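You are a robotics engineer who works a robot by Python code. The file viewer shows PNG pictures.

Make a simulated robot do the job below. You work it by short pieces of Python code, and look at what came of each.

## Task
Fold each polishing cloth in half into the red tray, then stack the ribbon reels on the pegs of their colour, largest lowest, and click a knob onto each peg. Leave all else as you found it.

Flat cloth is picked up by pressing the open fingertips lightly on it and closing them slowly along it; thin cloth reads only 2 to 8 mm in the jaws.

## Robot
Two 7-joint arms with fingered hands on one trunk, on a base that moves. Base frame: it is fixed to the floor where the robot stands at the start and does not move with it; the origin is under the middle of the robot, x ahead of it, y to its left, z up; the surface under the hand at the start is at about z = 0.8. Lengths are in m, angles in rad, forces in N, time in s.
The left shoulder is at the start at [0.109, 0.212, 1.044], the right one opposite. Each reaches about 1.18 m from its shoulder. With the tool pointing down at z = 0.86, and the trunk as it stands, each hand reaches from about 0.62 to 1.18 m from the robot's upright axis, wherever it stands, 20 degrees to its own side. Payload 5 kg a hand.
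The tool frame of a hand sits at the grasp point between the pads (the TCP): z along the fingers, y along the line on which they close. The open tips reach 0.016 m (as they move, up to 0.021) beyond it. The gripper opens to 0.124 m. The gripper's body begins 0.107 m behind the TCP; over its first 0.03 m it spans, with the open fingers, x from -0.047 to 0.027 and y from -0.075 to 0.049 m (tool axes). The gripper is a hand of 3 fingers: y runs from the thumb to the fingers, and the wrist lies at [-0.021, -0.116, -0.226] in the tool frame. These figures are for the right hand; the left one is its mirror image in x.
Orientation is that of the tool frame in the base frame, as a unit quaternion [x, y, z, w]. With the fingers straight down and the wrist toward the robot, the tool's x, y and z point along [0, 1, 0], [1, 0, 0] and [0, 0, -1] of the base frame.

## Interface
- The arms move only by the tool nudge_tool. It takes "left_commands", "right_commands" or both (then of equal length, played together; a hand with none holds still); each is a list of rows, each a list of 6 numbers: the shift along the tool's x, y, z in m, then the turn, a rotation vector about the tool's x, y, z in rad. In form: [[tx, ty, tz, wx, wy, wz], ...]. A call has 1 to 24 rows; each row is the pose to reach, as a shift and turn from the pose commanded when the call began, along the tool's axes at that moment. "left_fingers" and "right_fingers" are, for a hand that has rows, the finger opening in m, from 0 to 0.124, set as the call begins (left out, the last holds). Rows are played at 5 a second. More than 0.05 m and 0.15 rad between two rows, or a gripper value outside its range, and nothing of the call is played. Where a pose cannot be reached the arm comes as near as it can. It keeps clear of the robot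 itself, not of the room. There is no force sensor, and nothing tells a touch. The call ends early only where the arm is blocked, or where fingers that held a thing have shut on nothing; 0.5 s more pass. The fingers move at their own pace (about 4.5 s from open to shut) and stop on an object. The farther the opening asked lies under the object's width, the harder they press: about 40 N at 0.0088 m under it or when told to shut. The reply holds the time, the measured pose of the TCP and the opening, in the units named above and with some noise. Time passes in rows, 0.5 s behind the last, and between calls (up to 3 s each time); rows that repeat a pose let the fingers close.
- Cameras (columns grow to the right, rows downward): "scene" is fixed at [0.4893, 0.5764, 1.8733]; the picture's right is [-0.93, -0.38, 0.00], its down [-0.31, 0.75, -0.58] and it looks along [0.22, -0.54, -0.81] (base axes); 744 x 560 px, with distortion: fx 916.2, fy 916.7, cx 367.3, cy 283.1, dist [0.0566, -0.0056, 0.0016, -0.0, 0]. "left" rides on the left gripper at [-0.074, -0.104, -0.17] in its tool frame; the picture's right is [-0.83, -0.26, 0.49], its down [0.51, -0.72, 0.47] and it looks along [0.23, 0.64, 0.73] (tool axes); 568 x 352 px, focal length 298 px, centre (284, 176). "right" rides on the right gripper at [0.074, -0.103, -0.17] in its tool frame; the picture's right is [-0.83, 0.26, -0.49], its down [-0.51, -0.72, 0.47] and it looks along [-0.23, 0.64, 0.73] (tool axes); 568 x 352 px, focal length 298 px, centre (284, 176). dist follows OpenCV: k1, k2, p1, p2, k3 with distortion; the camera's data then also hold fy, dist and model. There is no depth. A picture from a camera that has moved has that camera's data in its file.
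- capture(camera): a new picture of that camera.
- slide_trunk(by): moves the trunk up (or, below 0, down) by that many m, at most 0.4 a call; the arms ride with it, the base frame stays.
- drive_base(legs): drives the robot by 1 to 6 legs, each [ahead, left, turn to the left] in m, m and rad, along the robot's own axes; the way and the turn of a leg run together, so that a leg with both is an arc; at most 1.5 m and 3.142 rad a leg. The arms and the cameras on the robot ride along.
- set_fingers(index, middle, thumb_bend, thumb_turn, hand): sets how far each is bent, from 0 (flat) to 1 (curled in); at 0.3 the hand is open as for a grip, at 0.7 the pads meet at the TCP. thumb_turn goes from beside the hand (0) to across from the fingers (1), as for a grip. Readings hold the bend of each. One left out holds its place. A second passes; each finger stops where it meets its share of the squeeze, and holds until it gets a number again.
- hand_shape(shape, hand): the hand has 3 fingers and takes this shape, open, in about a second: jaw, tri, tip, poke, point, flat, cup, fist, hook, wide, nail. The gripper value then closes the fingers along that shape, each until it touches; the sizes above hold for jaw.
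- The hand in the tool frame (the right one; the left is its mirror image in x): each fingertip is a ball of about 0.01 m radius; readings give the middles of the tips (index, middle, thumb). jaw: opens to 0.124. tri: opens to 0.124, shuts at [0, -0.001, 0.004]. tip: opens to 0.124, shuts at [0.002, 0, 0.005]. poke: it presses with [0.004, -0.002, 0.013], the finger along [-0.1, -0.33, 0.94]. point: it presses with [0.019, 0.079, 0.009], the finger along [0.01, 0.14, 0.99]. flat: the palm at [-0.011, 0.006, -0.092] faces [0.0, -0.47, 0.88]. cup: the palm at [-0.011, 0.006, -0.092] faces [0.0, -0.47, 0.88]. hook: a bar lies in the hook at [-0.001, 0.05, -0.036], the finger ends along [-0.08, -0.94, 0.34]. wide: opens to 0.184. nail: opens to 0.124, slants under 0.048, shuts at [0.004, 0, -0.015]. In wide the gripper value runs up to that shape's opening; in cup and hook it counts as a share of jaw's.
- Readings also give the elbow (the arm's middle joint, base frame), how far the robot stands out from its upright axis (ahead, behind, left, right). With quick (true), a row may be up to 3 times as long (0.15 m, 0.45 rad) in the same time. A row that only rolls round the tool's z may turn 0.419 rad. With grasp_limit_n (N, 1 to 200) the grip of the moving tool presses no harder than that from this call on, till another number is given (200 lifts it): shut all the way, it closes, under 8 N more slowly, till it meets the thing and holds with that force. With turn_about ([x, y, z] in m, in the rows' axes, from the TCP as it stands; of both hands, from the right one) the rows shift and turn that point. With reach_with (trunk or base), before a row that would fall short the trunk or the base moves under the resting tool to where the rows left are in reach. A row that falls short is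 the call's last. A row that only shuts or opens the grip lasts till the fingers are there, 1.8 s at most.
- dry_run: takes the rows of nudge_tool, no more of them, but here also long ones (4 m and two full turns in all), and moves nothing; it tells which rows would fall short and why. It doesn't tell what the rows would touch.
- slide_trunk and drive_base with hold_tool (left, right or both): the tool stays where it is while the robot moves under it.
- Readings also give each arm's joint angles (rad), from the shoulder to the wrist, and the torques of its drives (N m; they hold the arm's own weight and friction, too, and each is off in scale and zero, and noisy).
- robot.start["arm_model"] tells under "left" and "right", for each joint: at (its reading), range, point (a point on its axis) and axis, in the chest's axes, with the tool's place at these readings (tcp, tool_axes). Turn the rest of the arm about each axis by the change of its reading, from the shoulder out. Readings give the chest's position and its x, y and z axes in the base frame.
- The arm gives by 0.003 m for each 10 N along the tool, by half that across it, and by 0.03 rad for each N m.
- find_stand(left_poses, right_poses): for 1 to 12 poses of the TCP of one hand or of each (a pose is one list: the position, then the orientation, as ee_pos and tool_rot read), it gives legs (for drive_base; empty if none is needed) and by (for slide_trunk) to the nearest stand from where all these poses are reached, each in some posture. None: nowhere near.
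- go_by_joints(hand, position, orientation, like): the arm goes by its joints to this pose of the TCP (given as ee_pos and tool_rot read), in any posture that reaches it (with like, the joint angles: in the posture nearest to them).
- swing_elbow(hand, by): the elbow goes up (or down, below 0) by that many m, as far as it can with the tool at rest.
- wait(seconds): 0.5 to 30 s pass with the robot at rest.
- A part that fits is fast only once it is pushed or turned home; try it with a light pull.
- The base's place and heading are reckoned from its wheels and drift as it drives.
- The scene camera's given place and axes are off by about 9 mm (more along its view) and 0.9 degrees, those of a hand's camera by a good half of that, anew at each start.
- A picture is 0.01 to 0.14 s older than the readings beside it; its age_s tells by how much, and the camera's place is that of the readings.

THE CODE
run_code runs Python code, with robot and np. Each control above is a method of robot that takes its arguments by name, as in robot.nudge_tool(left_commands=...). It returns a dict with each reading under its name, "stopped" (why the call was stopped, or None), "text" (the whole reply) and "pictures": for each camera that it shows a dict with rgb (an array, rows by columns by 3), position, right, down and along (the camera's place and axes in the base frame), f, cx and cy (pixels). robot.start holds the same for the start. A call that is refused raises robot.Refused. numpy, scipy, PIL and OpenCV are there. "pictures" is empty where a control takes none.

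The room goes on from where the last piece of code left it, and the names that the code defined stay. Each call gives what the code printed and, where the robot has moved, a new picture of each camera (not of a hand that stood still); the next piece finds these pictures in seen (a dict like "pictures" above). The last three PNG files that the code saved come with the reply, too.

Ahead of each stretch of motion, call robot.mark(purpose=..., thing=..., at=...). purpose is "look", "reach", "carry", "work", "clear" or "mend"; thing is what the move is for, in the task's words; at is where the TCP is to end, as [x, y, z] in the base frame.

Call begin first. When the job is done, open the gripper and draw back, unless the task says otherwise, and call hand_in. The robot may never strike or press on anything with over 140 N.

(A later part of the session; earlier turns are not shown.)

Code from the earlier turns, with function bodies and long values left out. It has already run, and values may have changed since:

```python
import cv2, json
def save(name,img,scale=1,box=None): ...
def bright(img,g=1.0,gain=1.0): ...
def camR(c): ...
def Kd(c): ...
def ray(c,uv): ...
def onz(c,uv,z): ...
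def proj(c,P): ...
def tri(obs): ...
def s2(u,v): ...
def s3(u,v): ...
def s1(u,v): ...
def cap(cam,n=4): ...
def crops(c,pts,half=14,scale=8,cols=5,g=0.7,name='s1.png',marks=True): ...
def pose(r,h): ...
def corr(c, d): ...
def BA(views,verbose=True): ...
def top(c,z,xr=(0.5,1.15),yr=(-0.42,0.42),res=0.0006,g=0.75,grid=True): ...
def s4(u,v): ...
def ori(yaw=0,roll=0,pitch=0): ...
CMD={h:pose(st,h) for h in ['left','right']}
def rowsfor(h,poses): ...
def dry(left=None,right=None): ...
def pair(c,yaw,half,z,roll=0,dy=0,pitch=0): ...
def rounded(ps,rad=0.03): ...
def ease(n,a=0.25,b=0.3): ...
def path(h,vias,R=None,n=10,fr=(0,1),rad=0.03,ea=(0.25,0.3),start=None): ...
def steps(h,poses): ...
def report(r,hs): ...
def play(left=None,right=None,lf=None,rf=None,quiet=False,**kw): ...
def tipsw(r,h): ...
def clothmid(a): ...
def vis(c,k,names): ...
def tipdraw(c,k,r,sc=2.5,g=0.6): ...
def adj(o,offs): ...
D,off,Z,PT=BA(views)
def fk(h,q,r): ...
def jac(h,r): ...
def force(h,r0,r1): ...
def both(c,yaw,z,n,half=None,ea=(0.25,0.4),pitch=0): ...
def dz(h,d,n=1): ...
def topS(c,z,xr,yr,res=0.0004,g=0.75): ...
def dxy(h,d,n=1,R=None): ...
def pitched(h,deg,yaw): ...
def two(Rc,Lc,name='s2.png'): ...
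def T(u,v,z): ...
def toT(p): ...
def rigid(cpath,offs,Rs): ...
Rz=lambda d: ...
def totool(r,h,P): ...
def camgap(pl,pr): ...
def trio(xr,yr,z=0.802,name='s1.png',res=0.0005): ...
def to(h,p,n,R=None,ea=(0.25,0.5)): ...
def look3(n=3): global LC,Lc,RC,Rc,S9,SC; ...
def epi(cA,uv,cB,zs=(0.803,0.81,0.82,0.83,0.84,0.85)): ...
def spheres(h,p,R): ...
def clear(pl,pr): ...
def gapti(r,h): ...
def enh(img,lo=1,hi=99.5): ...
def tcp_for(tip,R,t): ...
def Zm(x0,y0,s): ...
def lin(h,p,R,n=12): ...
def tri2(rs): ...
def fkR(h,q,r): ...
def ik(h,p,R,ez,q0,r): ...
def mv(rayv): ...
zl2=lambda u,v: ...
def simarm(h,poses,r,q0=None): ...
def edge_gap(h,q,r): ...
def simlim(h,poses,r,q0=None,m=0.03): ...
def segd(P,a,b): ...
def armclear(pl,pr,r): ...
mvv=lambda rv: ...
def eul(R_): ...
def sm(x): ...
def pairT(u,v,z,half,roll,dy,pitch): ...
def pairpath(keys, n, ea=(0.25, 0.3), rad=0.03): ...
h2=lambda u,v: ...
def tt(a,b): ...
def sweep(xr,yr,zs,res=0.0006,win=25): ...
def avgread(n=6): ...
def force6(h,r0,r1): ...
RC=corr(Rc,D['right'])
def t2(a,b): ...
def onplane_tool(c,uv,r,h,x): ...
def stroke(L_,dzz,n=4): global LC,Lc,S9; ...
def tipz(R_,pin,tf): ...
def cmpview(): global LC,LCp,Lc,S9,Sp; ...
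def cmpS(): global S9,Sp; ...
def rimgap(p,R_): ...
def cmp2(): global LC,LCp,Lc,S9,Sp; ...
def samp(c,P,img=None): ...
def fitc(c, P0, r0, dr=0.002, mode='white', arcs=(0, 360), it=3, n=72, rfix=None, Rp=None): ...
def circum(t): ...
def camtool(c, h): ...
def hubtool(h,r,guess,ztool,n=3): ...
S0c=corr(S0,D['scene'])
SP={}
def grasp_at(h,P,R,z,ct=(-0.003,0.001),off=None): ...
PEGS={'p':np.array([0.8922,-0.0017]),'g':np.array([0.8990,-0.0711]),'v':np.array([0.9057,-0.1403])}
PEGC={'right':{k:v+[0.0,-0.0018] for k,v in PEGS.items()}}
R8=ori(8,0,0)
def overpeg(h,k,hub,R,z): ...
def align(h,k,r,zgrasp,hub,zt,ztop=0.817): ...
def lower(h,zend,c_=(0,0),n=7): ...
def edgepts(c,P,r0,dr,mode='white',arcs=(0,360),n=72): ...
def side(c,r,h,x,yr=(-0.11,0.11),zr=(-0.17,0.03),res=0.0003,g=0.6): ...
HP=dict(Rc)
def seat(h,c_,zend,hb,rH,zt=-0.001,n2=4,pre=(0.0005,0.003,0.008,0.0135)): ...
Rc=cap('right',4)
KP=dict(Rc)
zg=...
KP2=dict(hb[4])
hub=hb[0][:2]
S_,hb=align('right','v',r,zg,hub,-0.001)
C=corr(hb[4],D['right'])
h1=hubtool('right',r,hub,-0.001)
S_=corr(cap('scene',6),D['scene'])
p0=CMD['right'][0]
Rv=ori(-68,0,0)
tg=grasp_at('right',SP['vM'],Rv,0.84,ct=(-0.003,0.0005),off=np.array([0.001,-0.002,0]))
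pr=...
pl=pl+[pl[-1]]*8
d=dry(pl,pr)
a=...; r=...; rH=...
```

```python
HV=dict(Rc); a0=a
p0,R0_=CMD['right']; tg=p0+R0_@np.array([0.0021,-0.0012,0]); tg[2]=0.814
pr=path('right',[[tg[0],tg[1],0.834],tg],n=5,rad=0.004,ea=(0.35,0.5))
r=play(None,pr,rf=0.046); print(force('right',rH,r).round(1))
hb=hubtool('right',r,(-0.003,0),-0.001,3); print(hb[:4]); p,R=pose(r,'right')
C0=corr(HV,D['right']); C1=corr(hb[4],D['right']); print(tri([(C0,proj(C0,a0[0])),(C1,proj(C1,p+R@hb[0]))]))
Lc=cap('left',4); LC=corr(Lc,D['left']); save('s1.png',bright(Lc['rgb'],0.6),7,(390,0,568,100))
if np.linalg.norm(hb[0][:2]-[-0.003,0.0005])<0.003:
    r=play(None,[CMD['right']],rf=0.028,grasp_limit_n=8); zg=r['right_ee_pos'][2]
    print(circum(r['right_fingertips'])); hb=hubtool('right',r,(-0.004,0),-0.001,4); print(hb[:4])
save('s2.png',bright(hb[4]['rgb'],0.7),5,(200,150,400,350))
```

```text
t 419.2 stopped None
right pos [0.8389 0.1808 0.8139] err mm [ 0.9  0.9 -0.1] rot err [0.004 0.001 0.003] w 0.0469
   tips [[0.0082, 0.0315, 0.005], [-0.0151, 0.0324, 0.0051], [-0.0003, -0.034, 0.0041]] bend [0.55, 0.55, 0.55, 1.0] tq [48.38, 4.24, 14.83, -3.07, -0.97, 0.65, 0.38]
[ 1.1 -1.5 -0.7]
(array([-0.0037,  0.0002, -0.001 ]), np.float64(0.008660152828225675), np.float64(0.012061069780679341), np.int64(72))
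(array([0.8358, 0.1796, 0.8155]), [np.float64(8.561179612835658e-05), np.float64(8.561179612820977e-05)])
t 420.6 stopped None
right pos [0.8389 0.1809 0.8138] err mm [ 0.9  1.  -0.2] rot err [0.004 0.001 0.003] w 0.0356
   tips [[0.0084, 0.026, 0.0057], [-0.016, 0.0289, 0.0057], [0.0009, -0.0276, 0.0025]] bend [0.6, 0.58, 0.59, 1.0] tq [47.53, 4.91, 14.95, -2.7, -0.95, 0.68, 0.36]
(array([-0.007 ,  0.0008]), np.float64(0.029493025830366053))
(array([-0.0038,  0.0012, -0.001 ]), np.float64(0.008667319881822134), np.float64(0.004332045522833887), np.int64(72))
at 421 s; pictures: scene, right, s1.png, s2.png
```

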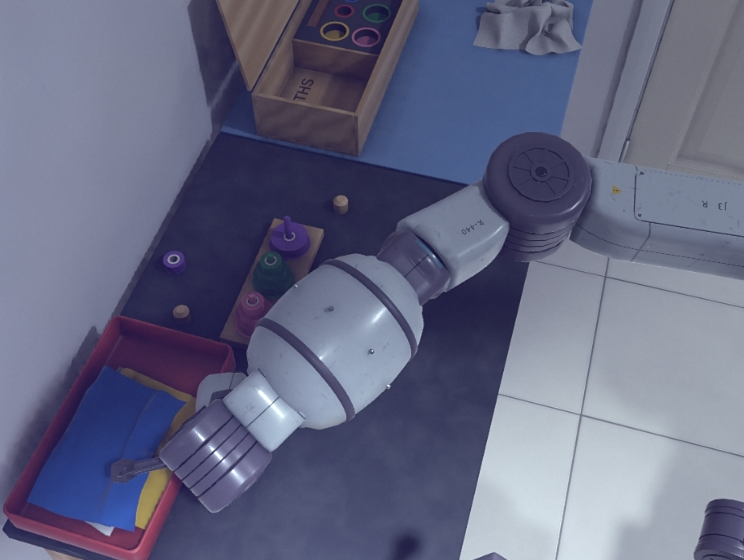

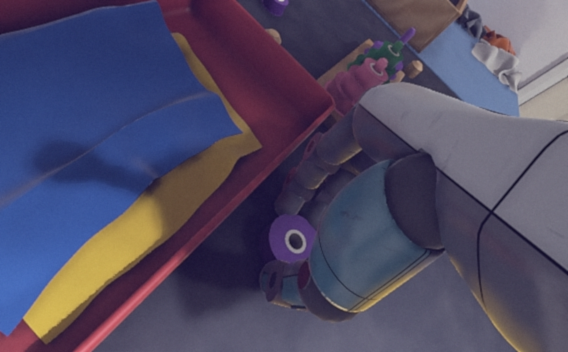

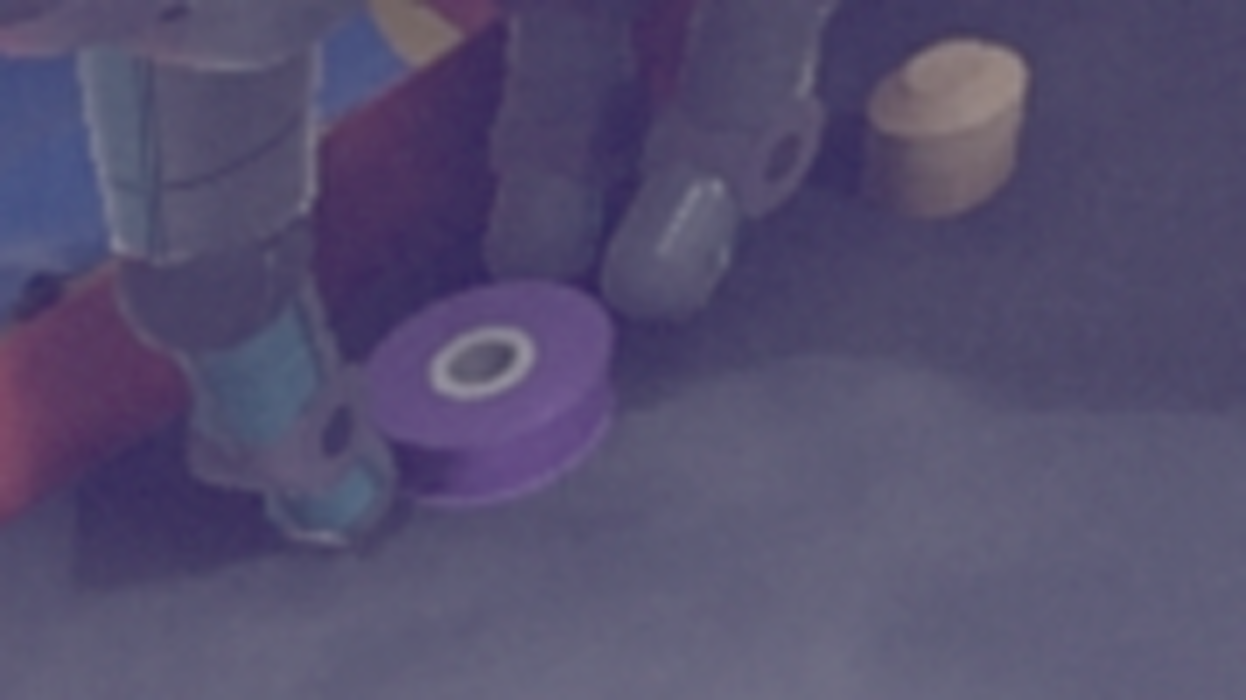

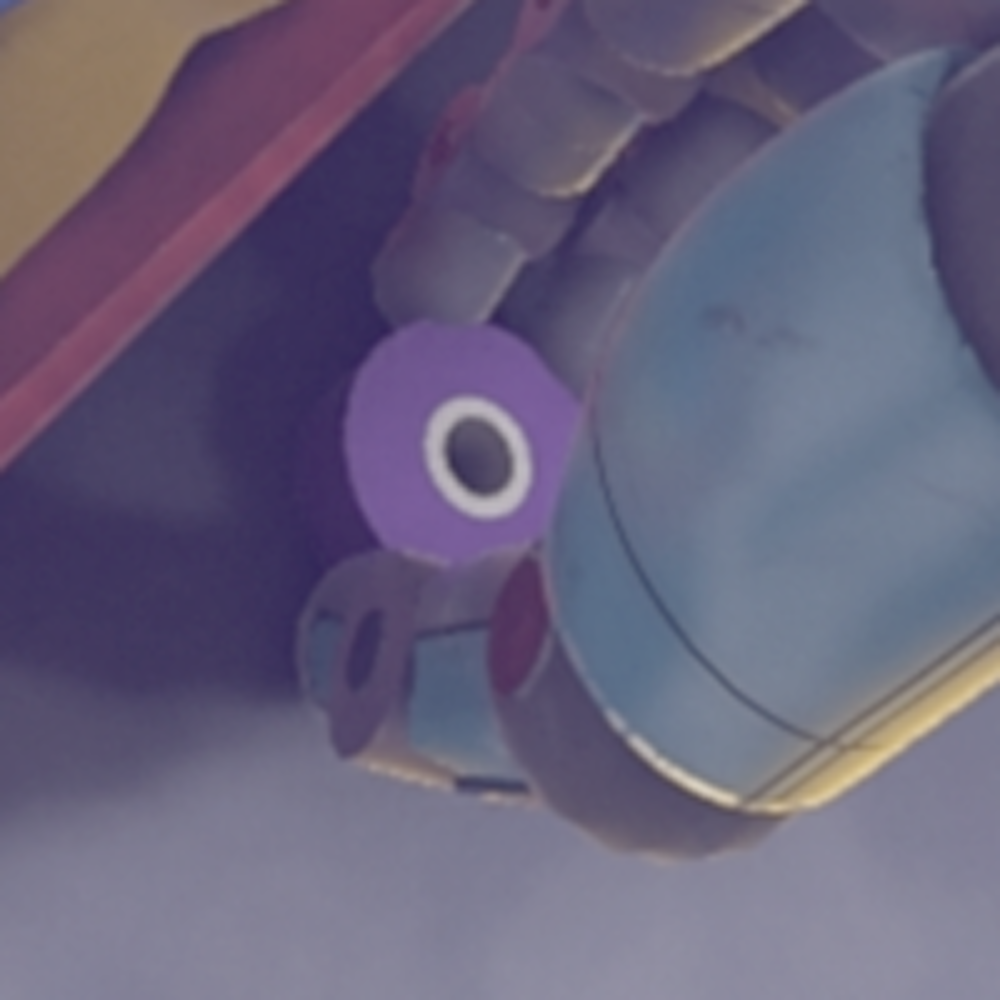

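```python
hub=np.array([-0.0036,0.0008]); tg=overpeg('right','v',hub,R8,0.896); p0=CMD['right'][0]
pr=path('right',[[p0[0],p0[1],0.912],[tg[0]-0.004,tg[1]+0.025,0.909],tg],R8,n=18,fr=(0.2,0.92),rad=0.035,ea=(0.25,0.35))
print(steps('right',pr)); print(np.array([q[0] for q in pr]).round(3))
robot.mark(purpose='carry',thing='medium purple ribbon reel',at=[float(tg[0]),float(tg[1]),0.848])
if steps('right',pr)[1]<0.15:
    r=play(None,pr); rH=r
    S_,hb=align('right','v',r,0.8125,hub,-0.0015)
    save('s2.png',bright(hb[4]['rgb'],0.7),5,(150,150,400,350))
```

```text
(np.float64(0.03188764356571543), 0.14240557847632496)
[[ 0.838  0.18   0.82 ]
 [ 0.838  0.18   0.832]
 [ 0.838  0.18   0.851]
 [ 0.838  0.18   0.876]
 [ 0.84   0.17   0.904]
 [ 0.846  0.141  0.912]
 [ 0.853  0.109  0.911]
 [ 0.86   0.078  0.911]
 [ 0.866  0.047  0.911]
 [ 0.873  0.016  0.91 ]
 [ 0.879 -0.015  0.91 ]
 [ 0.886 -0.046  0.91 ]
 [ 0.892 -0.074  0.909]
 [ 0.896 -0.097  0.909]
 [ 0.9   -0.115  0.906]
 [ 0.902 -0.127  0.902]
 [ 0.904 -0.135  0.898]
 [ 0.904 -0.139  0.896]]
t 424.5 stopped None
right pos [ 0.9057 -0.138   0.8956] err mm [ 1.5  0.9 -0.4] rot err [0.006 0.    0.   ] w 0.0337
   tips [[0.0084, 0.026, 0.0057], [-0.0162, 0.0274, 0.0047], [0.0003, -0.0273, 0.0034]] bend [0.6, 0.59, 0.59, 1.0] tq [44.32, -1.67, 20.98, -2.1, -0.7, -1.17, 0.39]
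scene hub-peg mm [0.2 0.6] r 0.0085 e 0.15 72
hub in tool [-0.0037  0.0004 -0.0015] 0.0087 0.01 72
told hub - scene peg mm [ 0.9 -1.2]
at 425 s; pictures: scene, right, s2.png
```

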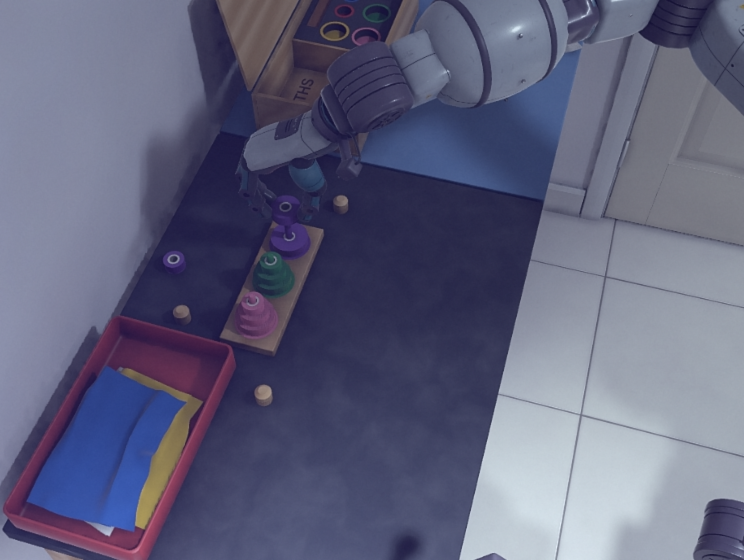

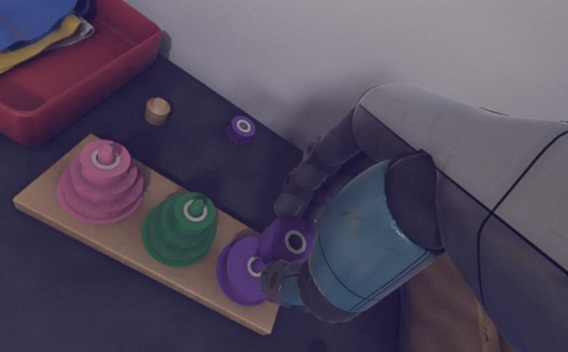

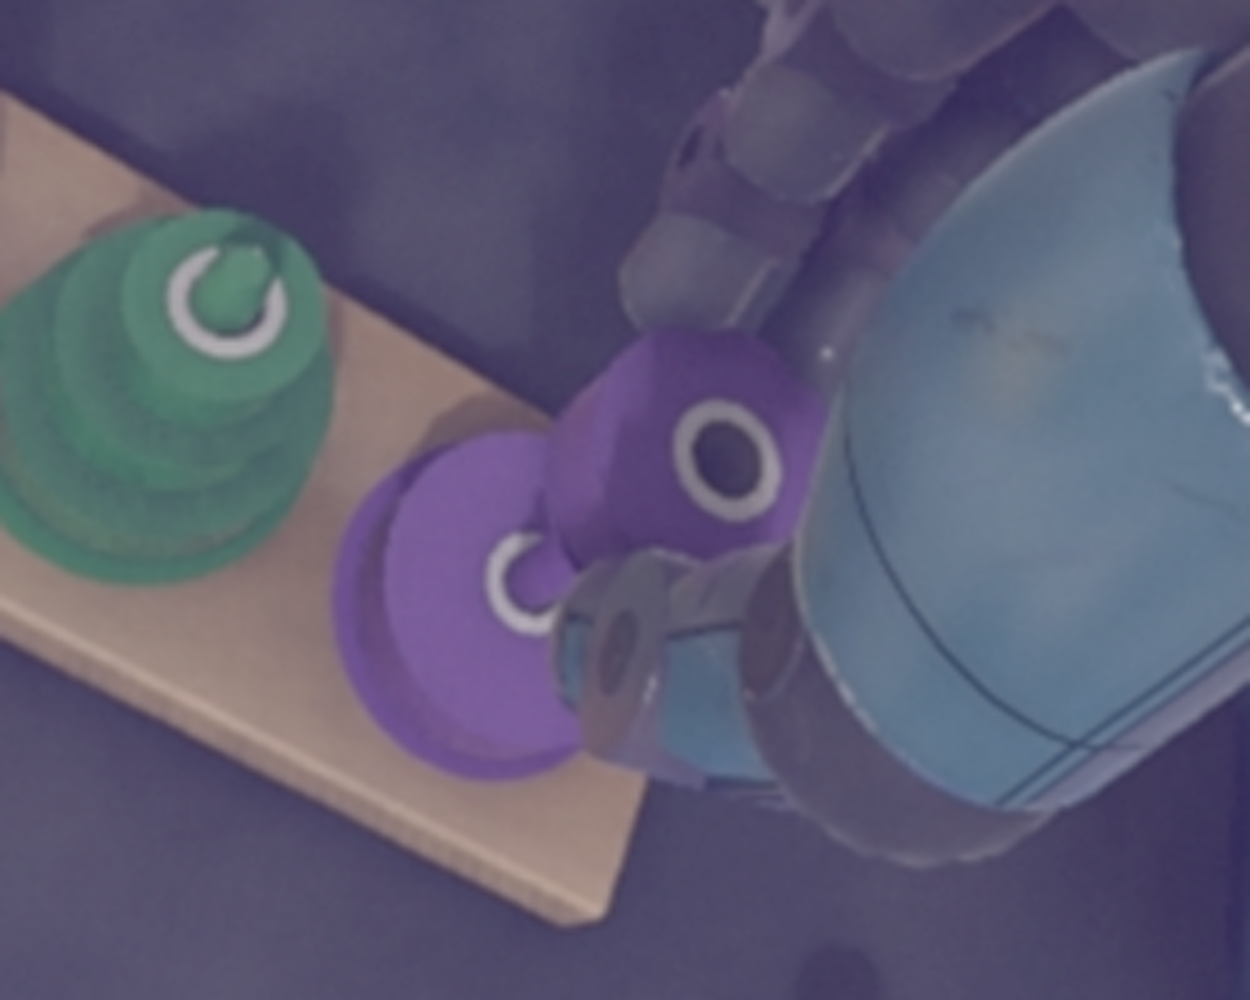

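```python
pr=lower('right',0.847,(0.0,-0.0003),8)
r=play(None,pr)
h1=hubtool('right',r,hub,-0.0015); print(h1[:4], force('right',rH,r).round(1))
save('s2.png',bright(h1[4]['rgb'],0.7),5,(150,150,400,350))
S_=corr(cap('scene',4),D['scene']); a=fitc(S_,SP['vS'],0.0085,0.003); print(a); SP['vS']=a[0]
def wallgap(p,R):
    pts=[((0.0765,-0.11,-0.177),0.02),((0.0125,0.051,-0.044),0.012),((-0.02,0.051,-0.044),0.012),((0.021,0.038,-0.09),0.012),((-0.03,0.038,-0.1),0.014),((-0.021,-0.116,-0.226),0.06),((0.0085,0.033,0.005),0.01)]
    return min((1.105-0.1*(p+R@np.array(c))[1]-(p+R@np.array(c))[0])*0.995-rad for c,rad in pts)
p0=CMD['right'][0]; Rv=ori(-58,0,0); tg=grasp_at('right',SP['vS'],Rv,0.838,ct=(-0.003,0.0005),off=np.array([0.0008,-0.003,0]))
pr=[CMD['right']]+path('right',[[p0[0],p0[1],0.907],[tg[0]-0.022,tg[1]-0.012,0.9],tg+[-0.002,0,0.022],tg],Rv,n=16,fr=(0.17,0.74),rad=0.028,ea=(0.3,0.4))
print(steps('right',pr),dry(None,pr)); print([round(float(wallgap(*q)),3) for q in pr]); print(np.array([np.r_[q[0],q[0]+q[1]@[0,-0.033,0.004]] for q in pr]).round(3)); print(simlim('right',pr,r)[-1].round(2))
```

```text
t 426.4 stopped None
right pos [ 0.9057 -0.1383  0.8467] err mm [ 1.5  0.9 -0.3] rot err [0.003 0.    0.   ] w 0.0337
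   tips [[0.0084, 0.026, 0.0057], [-0.0162, 0.0274, 0.0047], [0.0003, -0.0273, 0.0034]] bend [0.6, 0.59, 0.59, 1.0] tq [45.03, -0.04, 21.05, -1.5, -0.71, -1.15, 0.34]
(array([-0.0037,  0.0004, -0.0015]), np.float64(0.008620992599325646), np.float64(0.010058271637334443), np.int64(57)) [ 1.3  1.1 -1.2]
(array([ 1.0487, -0.0521,  0.817 ]), np.float64(0.008576860607781251), np.float64(0.10656139697194991), np.int64(72))
(np.float64(0.024157773663258372), 0.18882784718023105) every row is in reach
right fingertips at the last pose, as now bent (base frame): [[1.075, -0.068, 0.833], [1.054, -0.083, 0.833], [1.038, -0.028, 0.835]]
[0.15, 0.15, 0.15, 0.15, 0.148, 0.133, 0.111, 0.091, 0.073, 0.056, 0.04, 0.026, 0.018, 0.014, 0.012, 0.011, 0.011]
[[ 0.904 -0.139  0.847  0.872 -0.144  0.843]
 [ 0.904 -0.139  0.851  0.872 -0.144  0.847]
 [ 0.904 -0.139  0.859  0.872 -0.144  0.855]
 [ 0.904 -0.139  0.873  0.872 -0.144  0.869]
 [ 0.906 -0.138  0.891  0.873 -0.143  0.887]
 [ 0.919 -0.13   0.905  0.886 -0.129  0.901]
 [ 0.94  -0.118  0.905  0.908 -0.111  0.901]
 [ 0.961 -0.106  0.904  0.931 -0.092  0.9  ]
 [ 0.982 -0.093  0.903  0.954 -0.075  0.899]
 [ 1.002 -0.081  0.902  0.979 -0.058  0.898]
 [ 1.023 -0.069  0.897  1.004 -0.042  0.893]
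 [ 1.037 -0.061  0.885  1.019 -0.033  0.881]
 [ 1.044 -0.056  0.87   1.027 -0.028  0.866]
 [ 1.049 -0.054  0.857  1.031 -0.026  0.853]
 [ 1.051 -0.053  0.847  1.033 -0.025  0.843]
 [ 1.051 -0.053  0.841  1.034 -0.025  0.837]
 [ 1.052 -0.053  0.838  1.034 -0.025  0.834]]
[ 2.33  0.02 -1.79  0.63 -1.98  1.55 -1.51]
at 426 s; pictures: scene, right, s2.png
```

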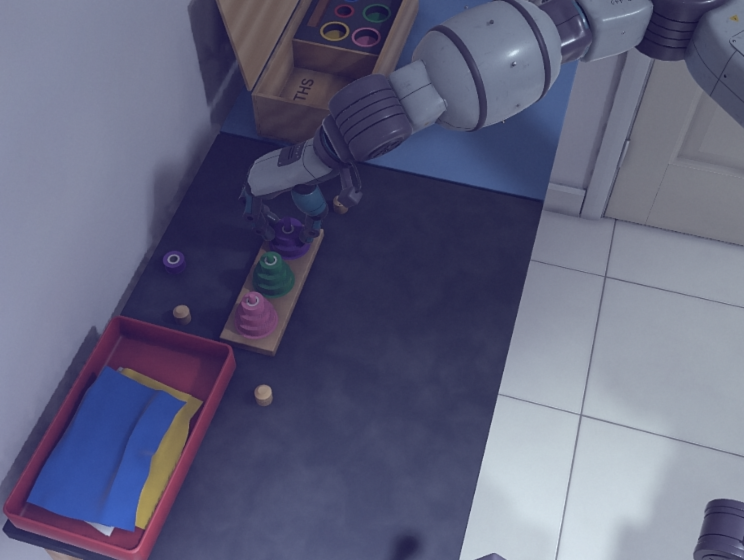

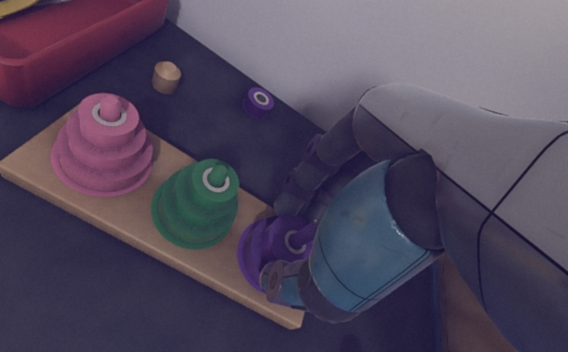

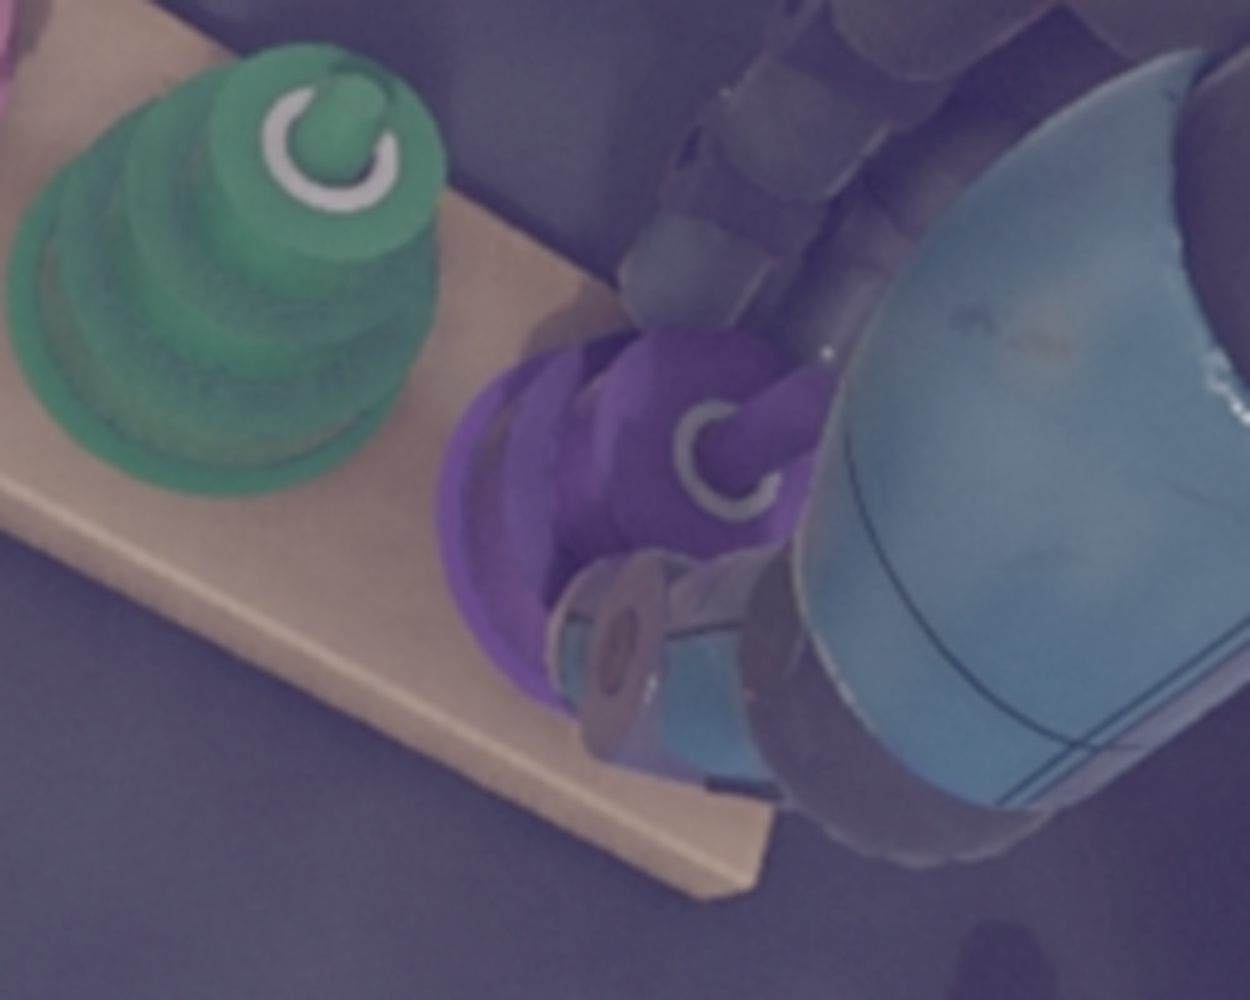

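```python
pr=[CMD['right']]+path('right',[[p0[0],p0[1],0.907],[tg[0]-0.022,tg[1]-0.012,0.9],tg+[-0.002,0,0.022],tg],Rv,n=17,fr=(0.14,0.82),rad=0.028,ea=(0.3,0.4))
print(steps('right',pr)); print([round(float(wallgap(*q)),3) for q in pr])
if steps('right',pr)[1]<0.15:
    robot.mark(purpose='reach',thing='small purple ribbon reel',at=[float(tg[0]),float(tg[1]),0.813])
    r=play(None,pr,rf=0.044); rH=r
    look3(4); save('s2.png',bright(Rc['rgb'],0.7),2.5)
    p,R=pose(r,'right'); a=fitc(RC,SP['vS']+[0.002,-0.001,-0.003],0.0085,0.003); print(a,R.T@(a[0]-p))
```

```text
(np.float64(0.022736728153654958), 0.14897145037056292)
[0.15, 0.15, 0.15, 0.15, 0.15, 0.14, 0.119, 0.099, 0.08, 0.063, 0.046, 0.032, 0.023, 0.017, 0.013, 0.011, 0.011, 0.011]
t 431.2 stopped None
right pos [ 1.0537 -0.0516  0.8379] err mm [ 1.9  1.4 -0.1] rot err [ 0.002 -0.001  0.003] w 0.0429
   tips [[0.009, 0.0327, 0.0054], [-0.0154, 0.0314, 0.0044], [0.0002, -0.0338, 0.0041]] bend [0.56, 0.55, 0.57, 1.0] tq [57.13, 3.39, 8.65, -3.27, -1.28, -0.17, 0.38]
(array([ 1.0509, -0.0541,  0.814 ]), np.float64(0.008586341753353254), np.float64(0.010167866529992887), np.int64(72)) [-0.0038  0.0006  0.0239]
at 431 s; pictures: scene, right, s2.png
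```

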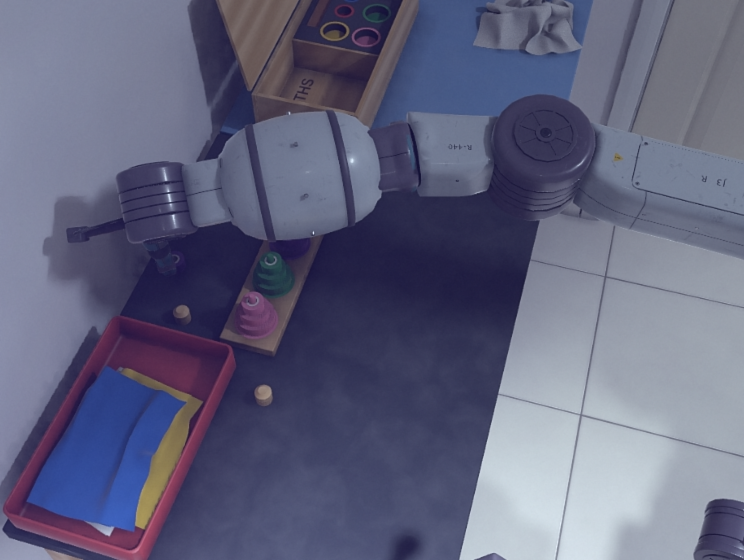

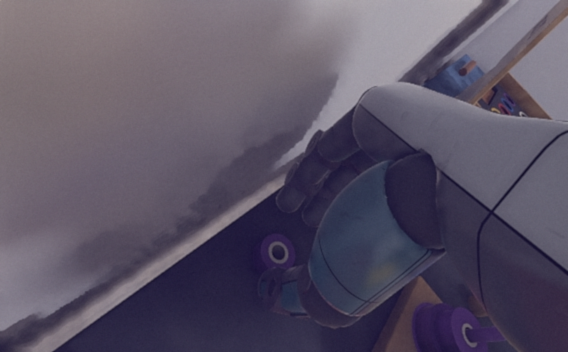

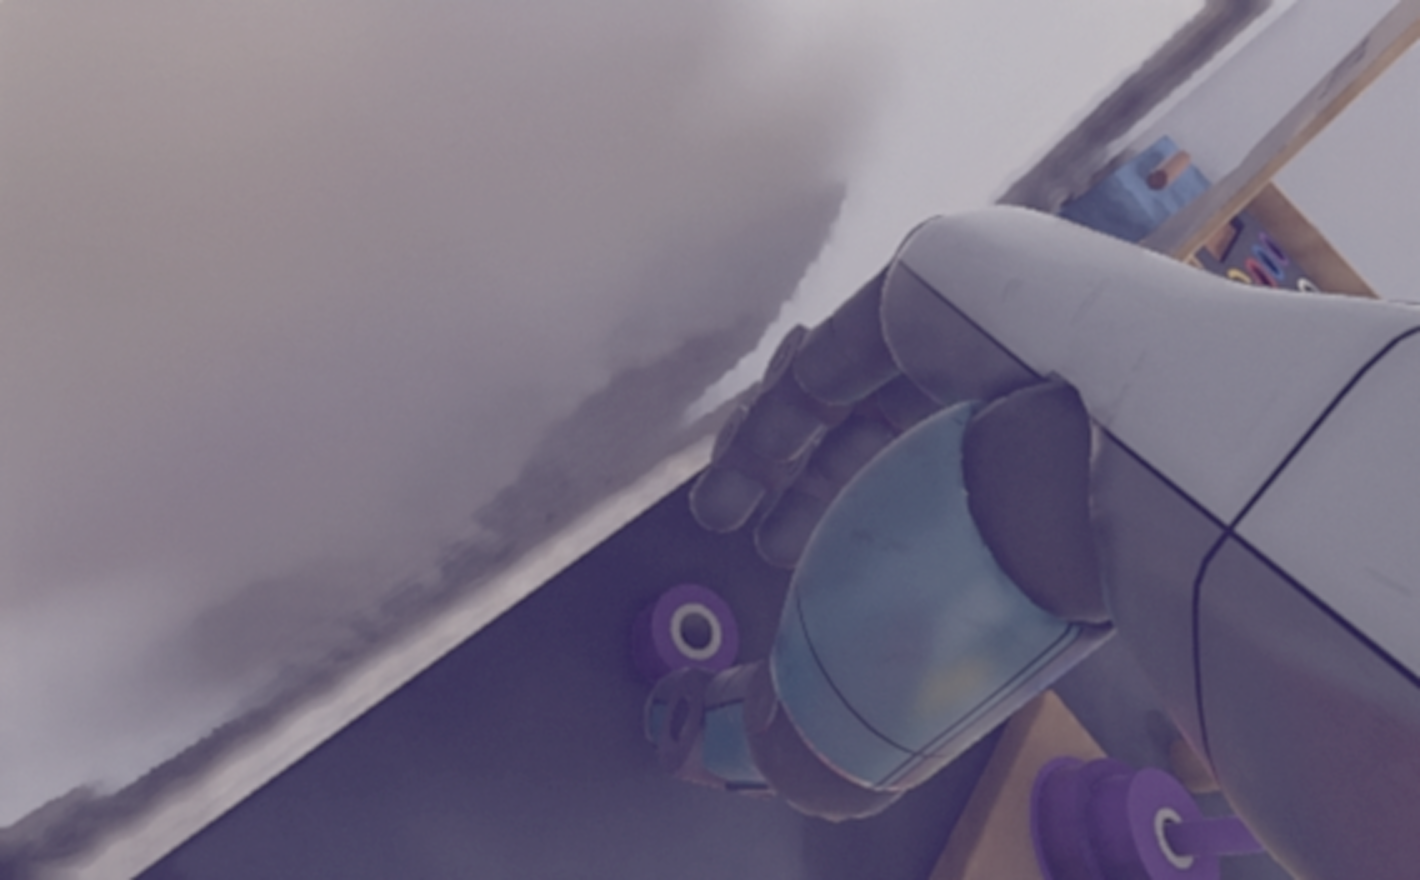

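```python
p0,R0_=CMD['right']; tg=p0+R0_@np.array([-0.001,0.0003,0]); tg[2]=0.813
pr=path('right',[[tg[0],tg[1],0.834],tg],n=5,rad=0.003,ea=(0.35,0.5))
r=play(None,pr,rf=0.035); print(force('right',rH,r).round(1))
hb=hubtool('right',r,(-0.003,0),-0.001,3); print(hb[:4])
ok=False
if np.linalg.norm(hb[0][:2]-[-0.003,0.0005])<0.0025:
    r=play(None,[CMD['right']],rf=0.016,grasp_limit_n=8); zg=r['right_ee_pos'][2]
    cc=circum(r['right_fingertips']); print(cc); hb=hubtool('right',r,(-0.004,0),-0.001,4); print(hb[:4])
    ok=0.0215<cc[1]<0.025 and np.linalg.norm(hb[0][:2]-[-0.004,0.0003])<0.0025
if ok:
    hub=hb[0][:2]; tg=overpeg('right','v',hub,R8,0.896); p0=CMD['right'][0]
    pr=path('right',[[p0[0],p0[1],0.83],[p0[0]-0.02,p0[1]-0.012,0.909],[tg[0]+0.02,tg[1]+0.012,0.908],tg],R8,n=16,fr=(0.2,0.95),rad=0.035,ea=(0.25,0.35))
    print(steps('right',pr)); print([round(float(wallgap(*q)),3) for q in pr]); print(np.array([np.r_[q[0],q[0]+q[1]@[0,-0.023,0.004]] for q in pr]).round(3))
    if steps('right',pr)[1]<0.15:
        robot.mark(purpose='carry',thing='small purple ribbon reel',at=[float(tg[0]),float(tg[1]),0.864])
        r=play(None,pr); rH=r
        S_,hb=align('right','v',r,zg,hub,-0.001)
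save('s2.png',bright(hb[4]['rgb'],0.7),5,(150,150,400,350))
```

```text
t 432.7 stopped None
right pos [ 1.0524 -0.0522  0.8132] err mm [1.3 1.6 0.2] rot err [ 0.002 -0.001  0.003] w 0.0366
   tips [[0.0092, 0.0271, 0.0059], [-0.0156, 0.0266, 0.0044], [0.0, -0.028, 0.0021]] bend [0.59, 0.59, 0.58, 1.0] tq [56.7, 3.14, 9.12, -3.21, -1.17, -0.2, 0.38]
[ 0.1 -0.3  0.3]
(array([-0.0024,  0.0004, -0.001 ]), np.float64(0.008594735471795463), np.float64(0.011237502543949042), np.int64(72))
t 433.8 stopped None
right pos [ 1.0524 -0.0522  0.8131] err mm [1.3 1.6 0.1] rot err [ 0.002 -0.001  0.003] w 0.0248
   tips [[0.009, 0.0204, 0.0048], [-0.0168, 0.0212, 0.0052], [0.0005, -0.0214, 0.0029]] bend [0.63, 0.63, 0.62, 1.0] tq [55.89, 2.64, 8.89, -3.61, -1.23, -0.15, 0.34]
(array([-0.0045,  0.0014]), np.float64(0.023324109091794724))
(array([-0.0027,  0.0018, -0.001 ]), np.float64(0.008567172941930153), np.float64(0.009799817417194268), np.int64(72))
(np.float64(0.020836570892434486), 0.13356144254990063)
[0.011, 0.012, 0.014, 0.019, 0.021, 0.026, 0.038, 0.054, 0.071, 0.089, 0.107, 0.123, 0.136, 0.143, 0.148, 0.151]
[[ 1.051 -0.054  0.817  1.039 -0.034  0.813]
 [ 1.051 -0.054  0.826  1.038 -0.035  0.822]
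 [ 1.048 -0.056  0.839  1.036 -0.036  0.835]
 [ 1.044 -0.058  0.857  1.032 -0.038  0.853]
 [ 1.039 -0.061  0.877  1.025 -0.043  0.873]
 [ 1.031 -0.066  0.895  1.014 -0.05   0.891]
 [ 1.016 -0.075  0.906  0.997 -0.061  0.902]
 [ 0.998 -0.085  0.909  0.978 -0.074  0.905]
 [ 0.98  -0.095  0.909  0.958 -0.087  0.905]
 [ 0.962 -0.106  0.908  0.94  -0.1    0.904]
 [ 0.944 -0.116  0.908  0.922 -0.114  0.904]
 [ 0.93  -0.124  0.906  0.907 -0.124  0.902]
 [ 0.918 -0.131  0.904  0.896 -0.133  0.9  ]
 [ 0.91  -0.136  0.9    0.888 -0.139  0.896]
 [ 0.906 -0.139  0.897  0.883 -0.142  0.893]
 [ 0.903 -0.14   0.896  0.881 -0.143  0.892]]
t 437.3 stopped None
right pos [ 0.9048 -0.1394  0.8962] err mm [1.4 0.6 0.2] rot err [0.001 0.002 0.002] w 0.0228
   tips [[0.009, 0.0204, 0.0048], [-0.0168, 0.0212, 0.0052], [0.0005, -0.0214, 0.0029]] bend [0.64, 0.63, 0.62, 1.0] tq [44.43, -1.79, 21.13, -2.54, -0.64, -0.98, 0.34]
scene hub-peg mm [-0.4 -0.1] r 0.0084 e 0.15 72
hub in tool [-0.0028  0.0006 -0.001 ] 0.0085 0.03 72
told hub - scene peg mm [ 0.1 -1.7]
at 437 s; pictures: scene, right, s2.png
```

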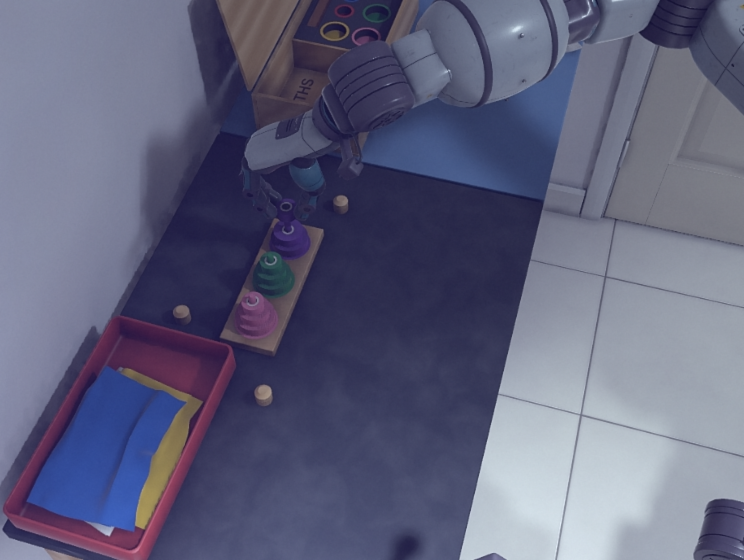

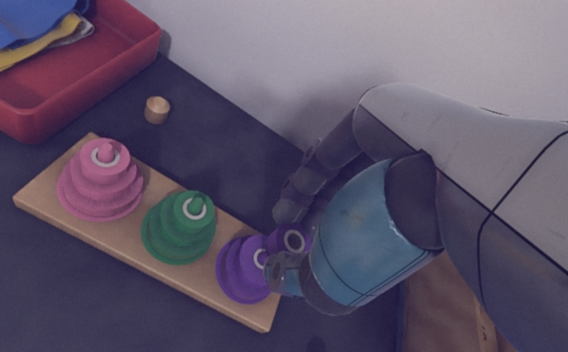

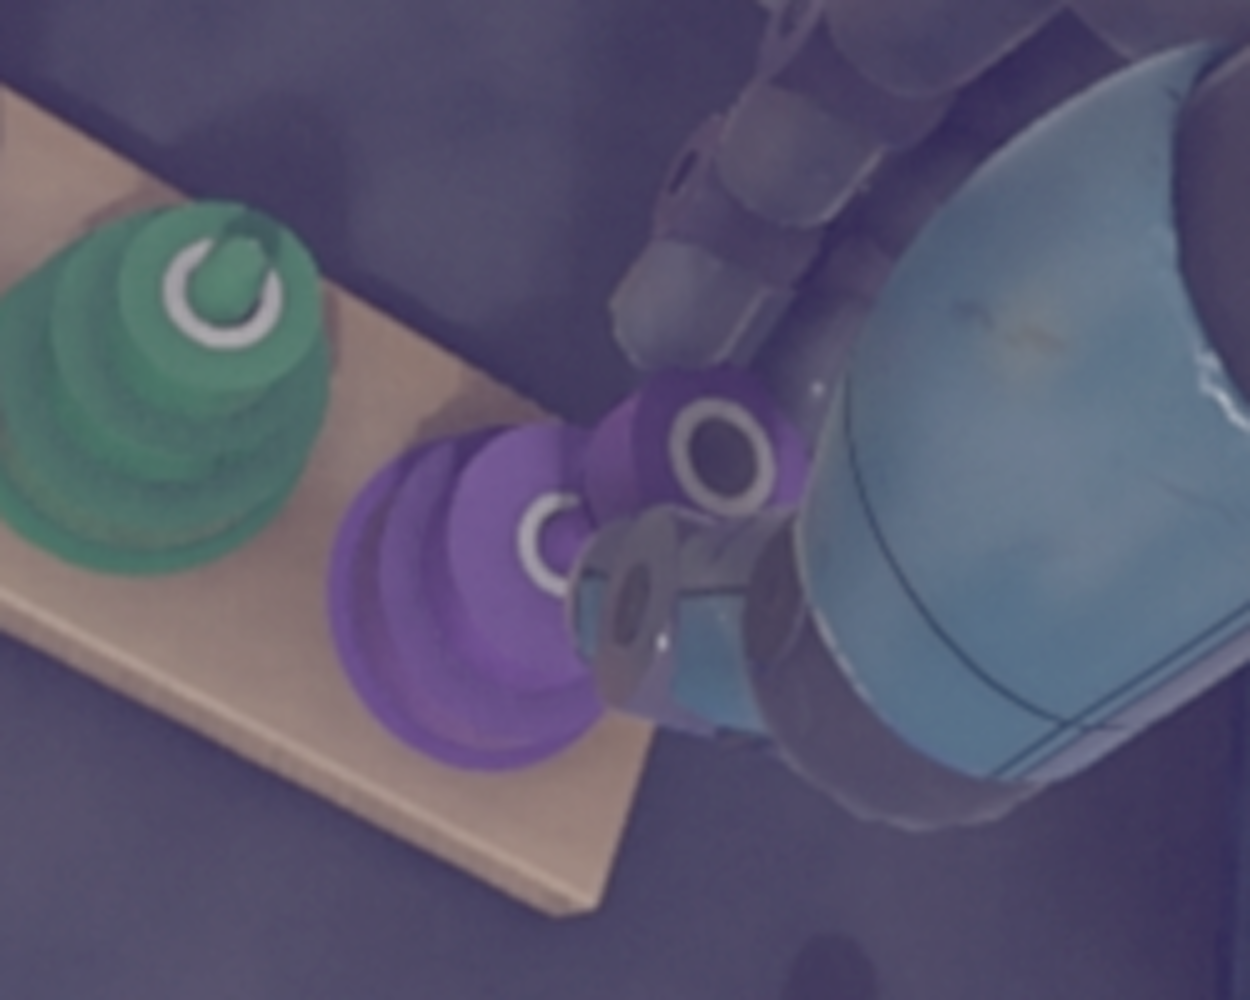

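```python
pr=lower('right',0.864,(0.0004,0.0),6)
r=play(None,pr)
h1=hubtool('right',r,hub,-0.001); print(h1[:4], force('right',rH,r).round(1)); HK=dict(cap('right',8)); HKr=r
save('s3.png',bright(HK['rgb'],0.7),6,(40,70,340,310))
def circ3(P,r,n=60): 
    an=np.linspace(0,2*np.pi,n); return np.stack([P[0]+r*np.cos(an),P[1]+r*np.sin(an),np.full(n,P[2])],1)
def over(c,P,circs,half=24,sc=12,g=0.7):
    u,v=proj(c,P); M=np.array([[sc,0,-(u-half)*sc],[0,sc,-(v-half)*sc]],float)
    t=cv2.warpAffine(bright(c['rgb'],g),M,(2*half*sc,2*half*sc),flags=cv2.INTER_CUBIC)
    for Q,rad in circs:
        uv=(proj(c,circ3(Q,rad))-[u-half,v-half])*sc
        for a_ in uv[::2]: cv2.circle(t,tuple(a_.round().astype(int)),1,(255,0,0),-1)
    return t
cs=[corr(c,D['right']) for c in [KP,KP2,HP]]
for c in cs:
    for zs in [0.815,0.817,0.819]:
        a=fitc(c,[0.9945,0.0235,zs],0.0108,0.002,'any'); print(zs,a[0].round(4),round(a[1],4),round(a[2],2),end=' | ')
    print()
k=np.array([0.9945,0.0235])
save('s1.png',np.hstack([over(c,np.r_[k,0.81],[(np.r_[k,0.7975],0.0108),(np.r_[k,0.816],0.0108),(np.r_[k,0.821],0.0058)],half=32,sc=8) for c in cs]))
```

```text
t 438.9 stopped None
right pos [ 0.9053 -0.139   0.8634] err mm [ 1.5  1.  -0.6] rot err [0.001 0.004 0.   ] w 0.0228
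   tips [[0.009, 0.0204, 0.0048], [-0.0168, 0.0212, 0.0052], [0.0005, -0.0214, 0.0029]] bend [0.64, 0.63, 0.62, 1.0] tq [44.57, -0.2, 20.94, -1.96, -0.65, -1.14, 0.31]
(array([-0.0028,  0.0007, -0.001 ]), np.float64(0.00858184827147422), np.float64(0.15220116752867432), np.int64(64)) [ 0.4  0.6 -0.4]
0.815 [0.9949 0.0231 0.815 ] 0.0111 0.09 | 0.817 [0.9936 0.0234 0.817 ] 0.011 0.09 | 0.819 [0.9923 0.0236 0.819 ] 0.0108 0.09 | 
0.815 [0.9951 0.023  0.815 ] 0.0111 0.07 | 0.817 [0.9939 0.023  0.817 ] 0.011 0.1 | 0.819 [0.9927 0.023  0.819 ] 0.0109 0.08 | 
0.815 [0.996  0.0234 0.815 ] 0.0112 0.09 | 0.817 [0.9954 0.024  0.817 ] 0.0111 0.08 | 0.819 [0.9948 0.0245 0.819 ] 0.011 0.08 |
at 439 s; pictures: scene, right, s3.png, s1.png
```

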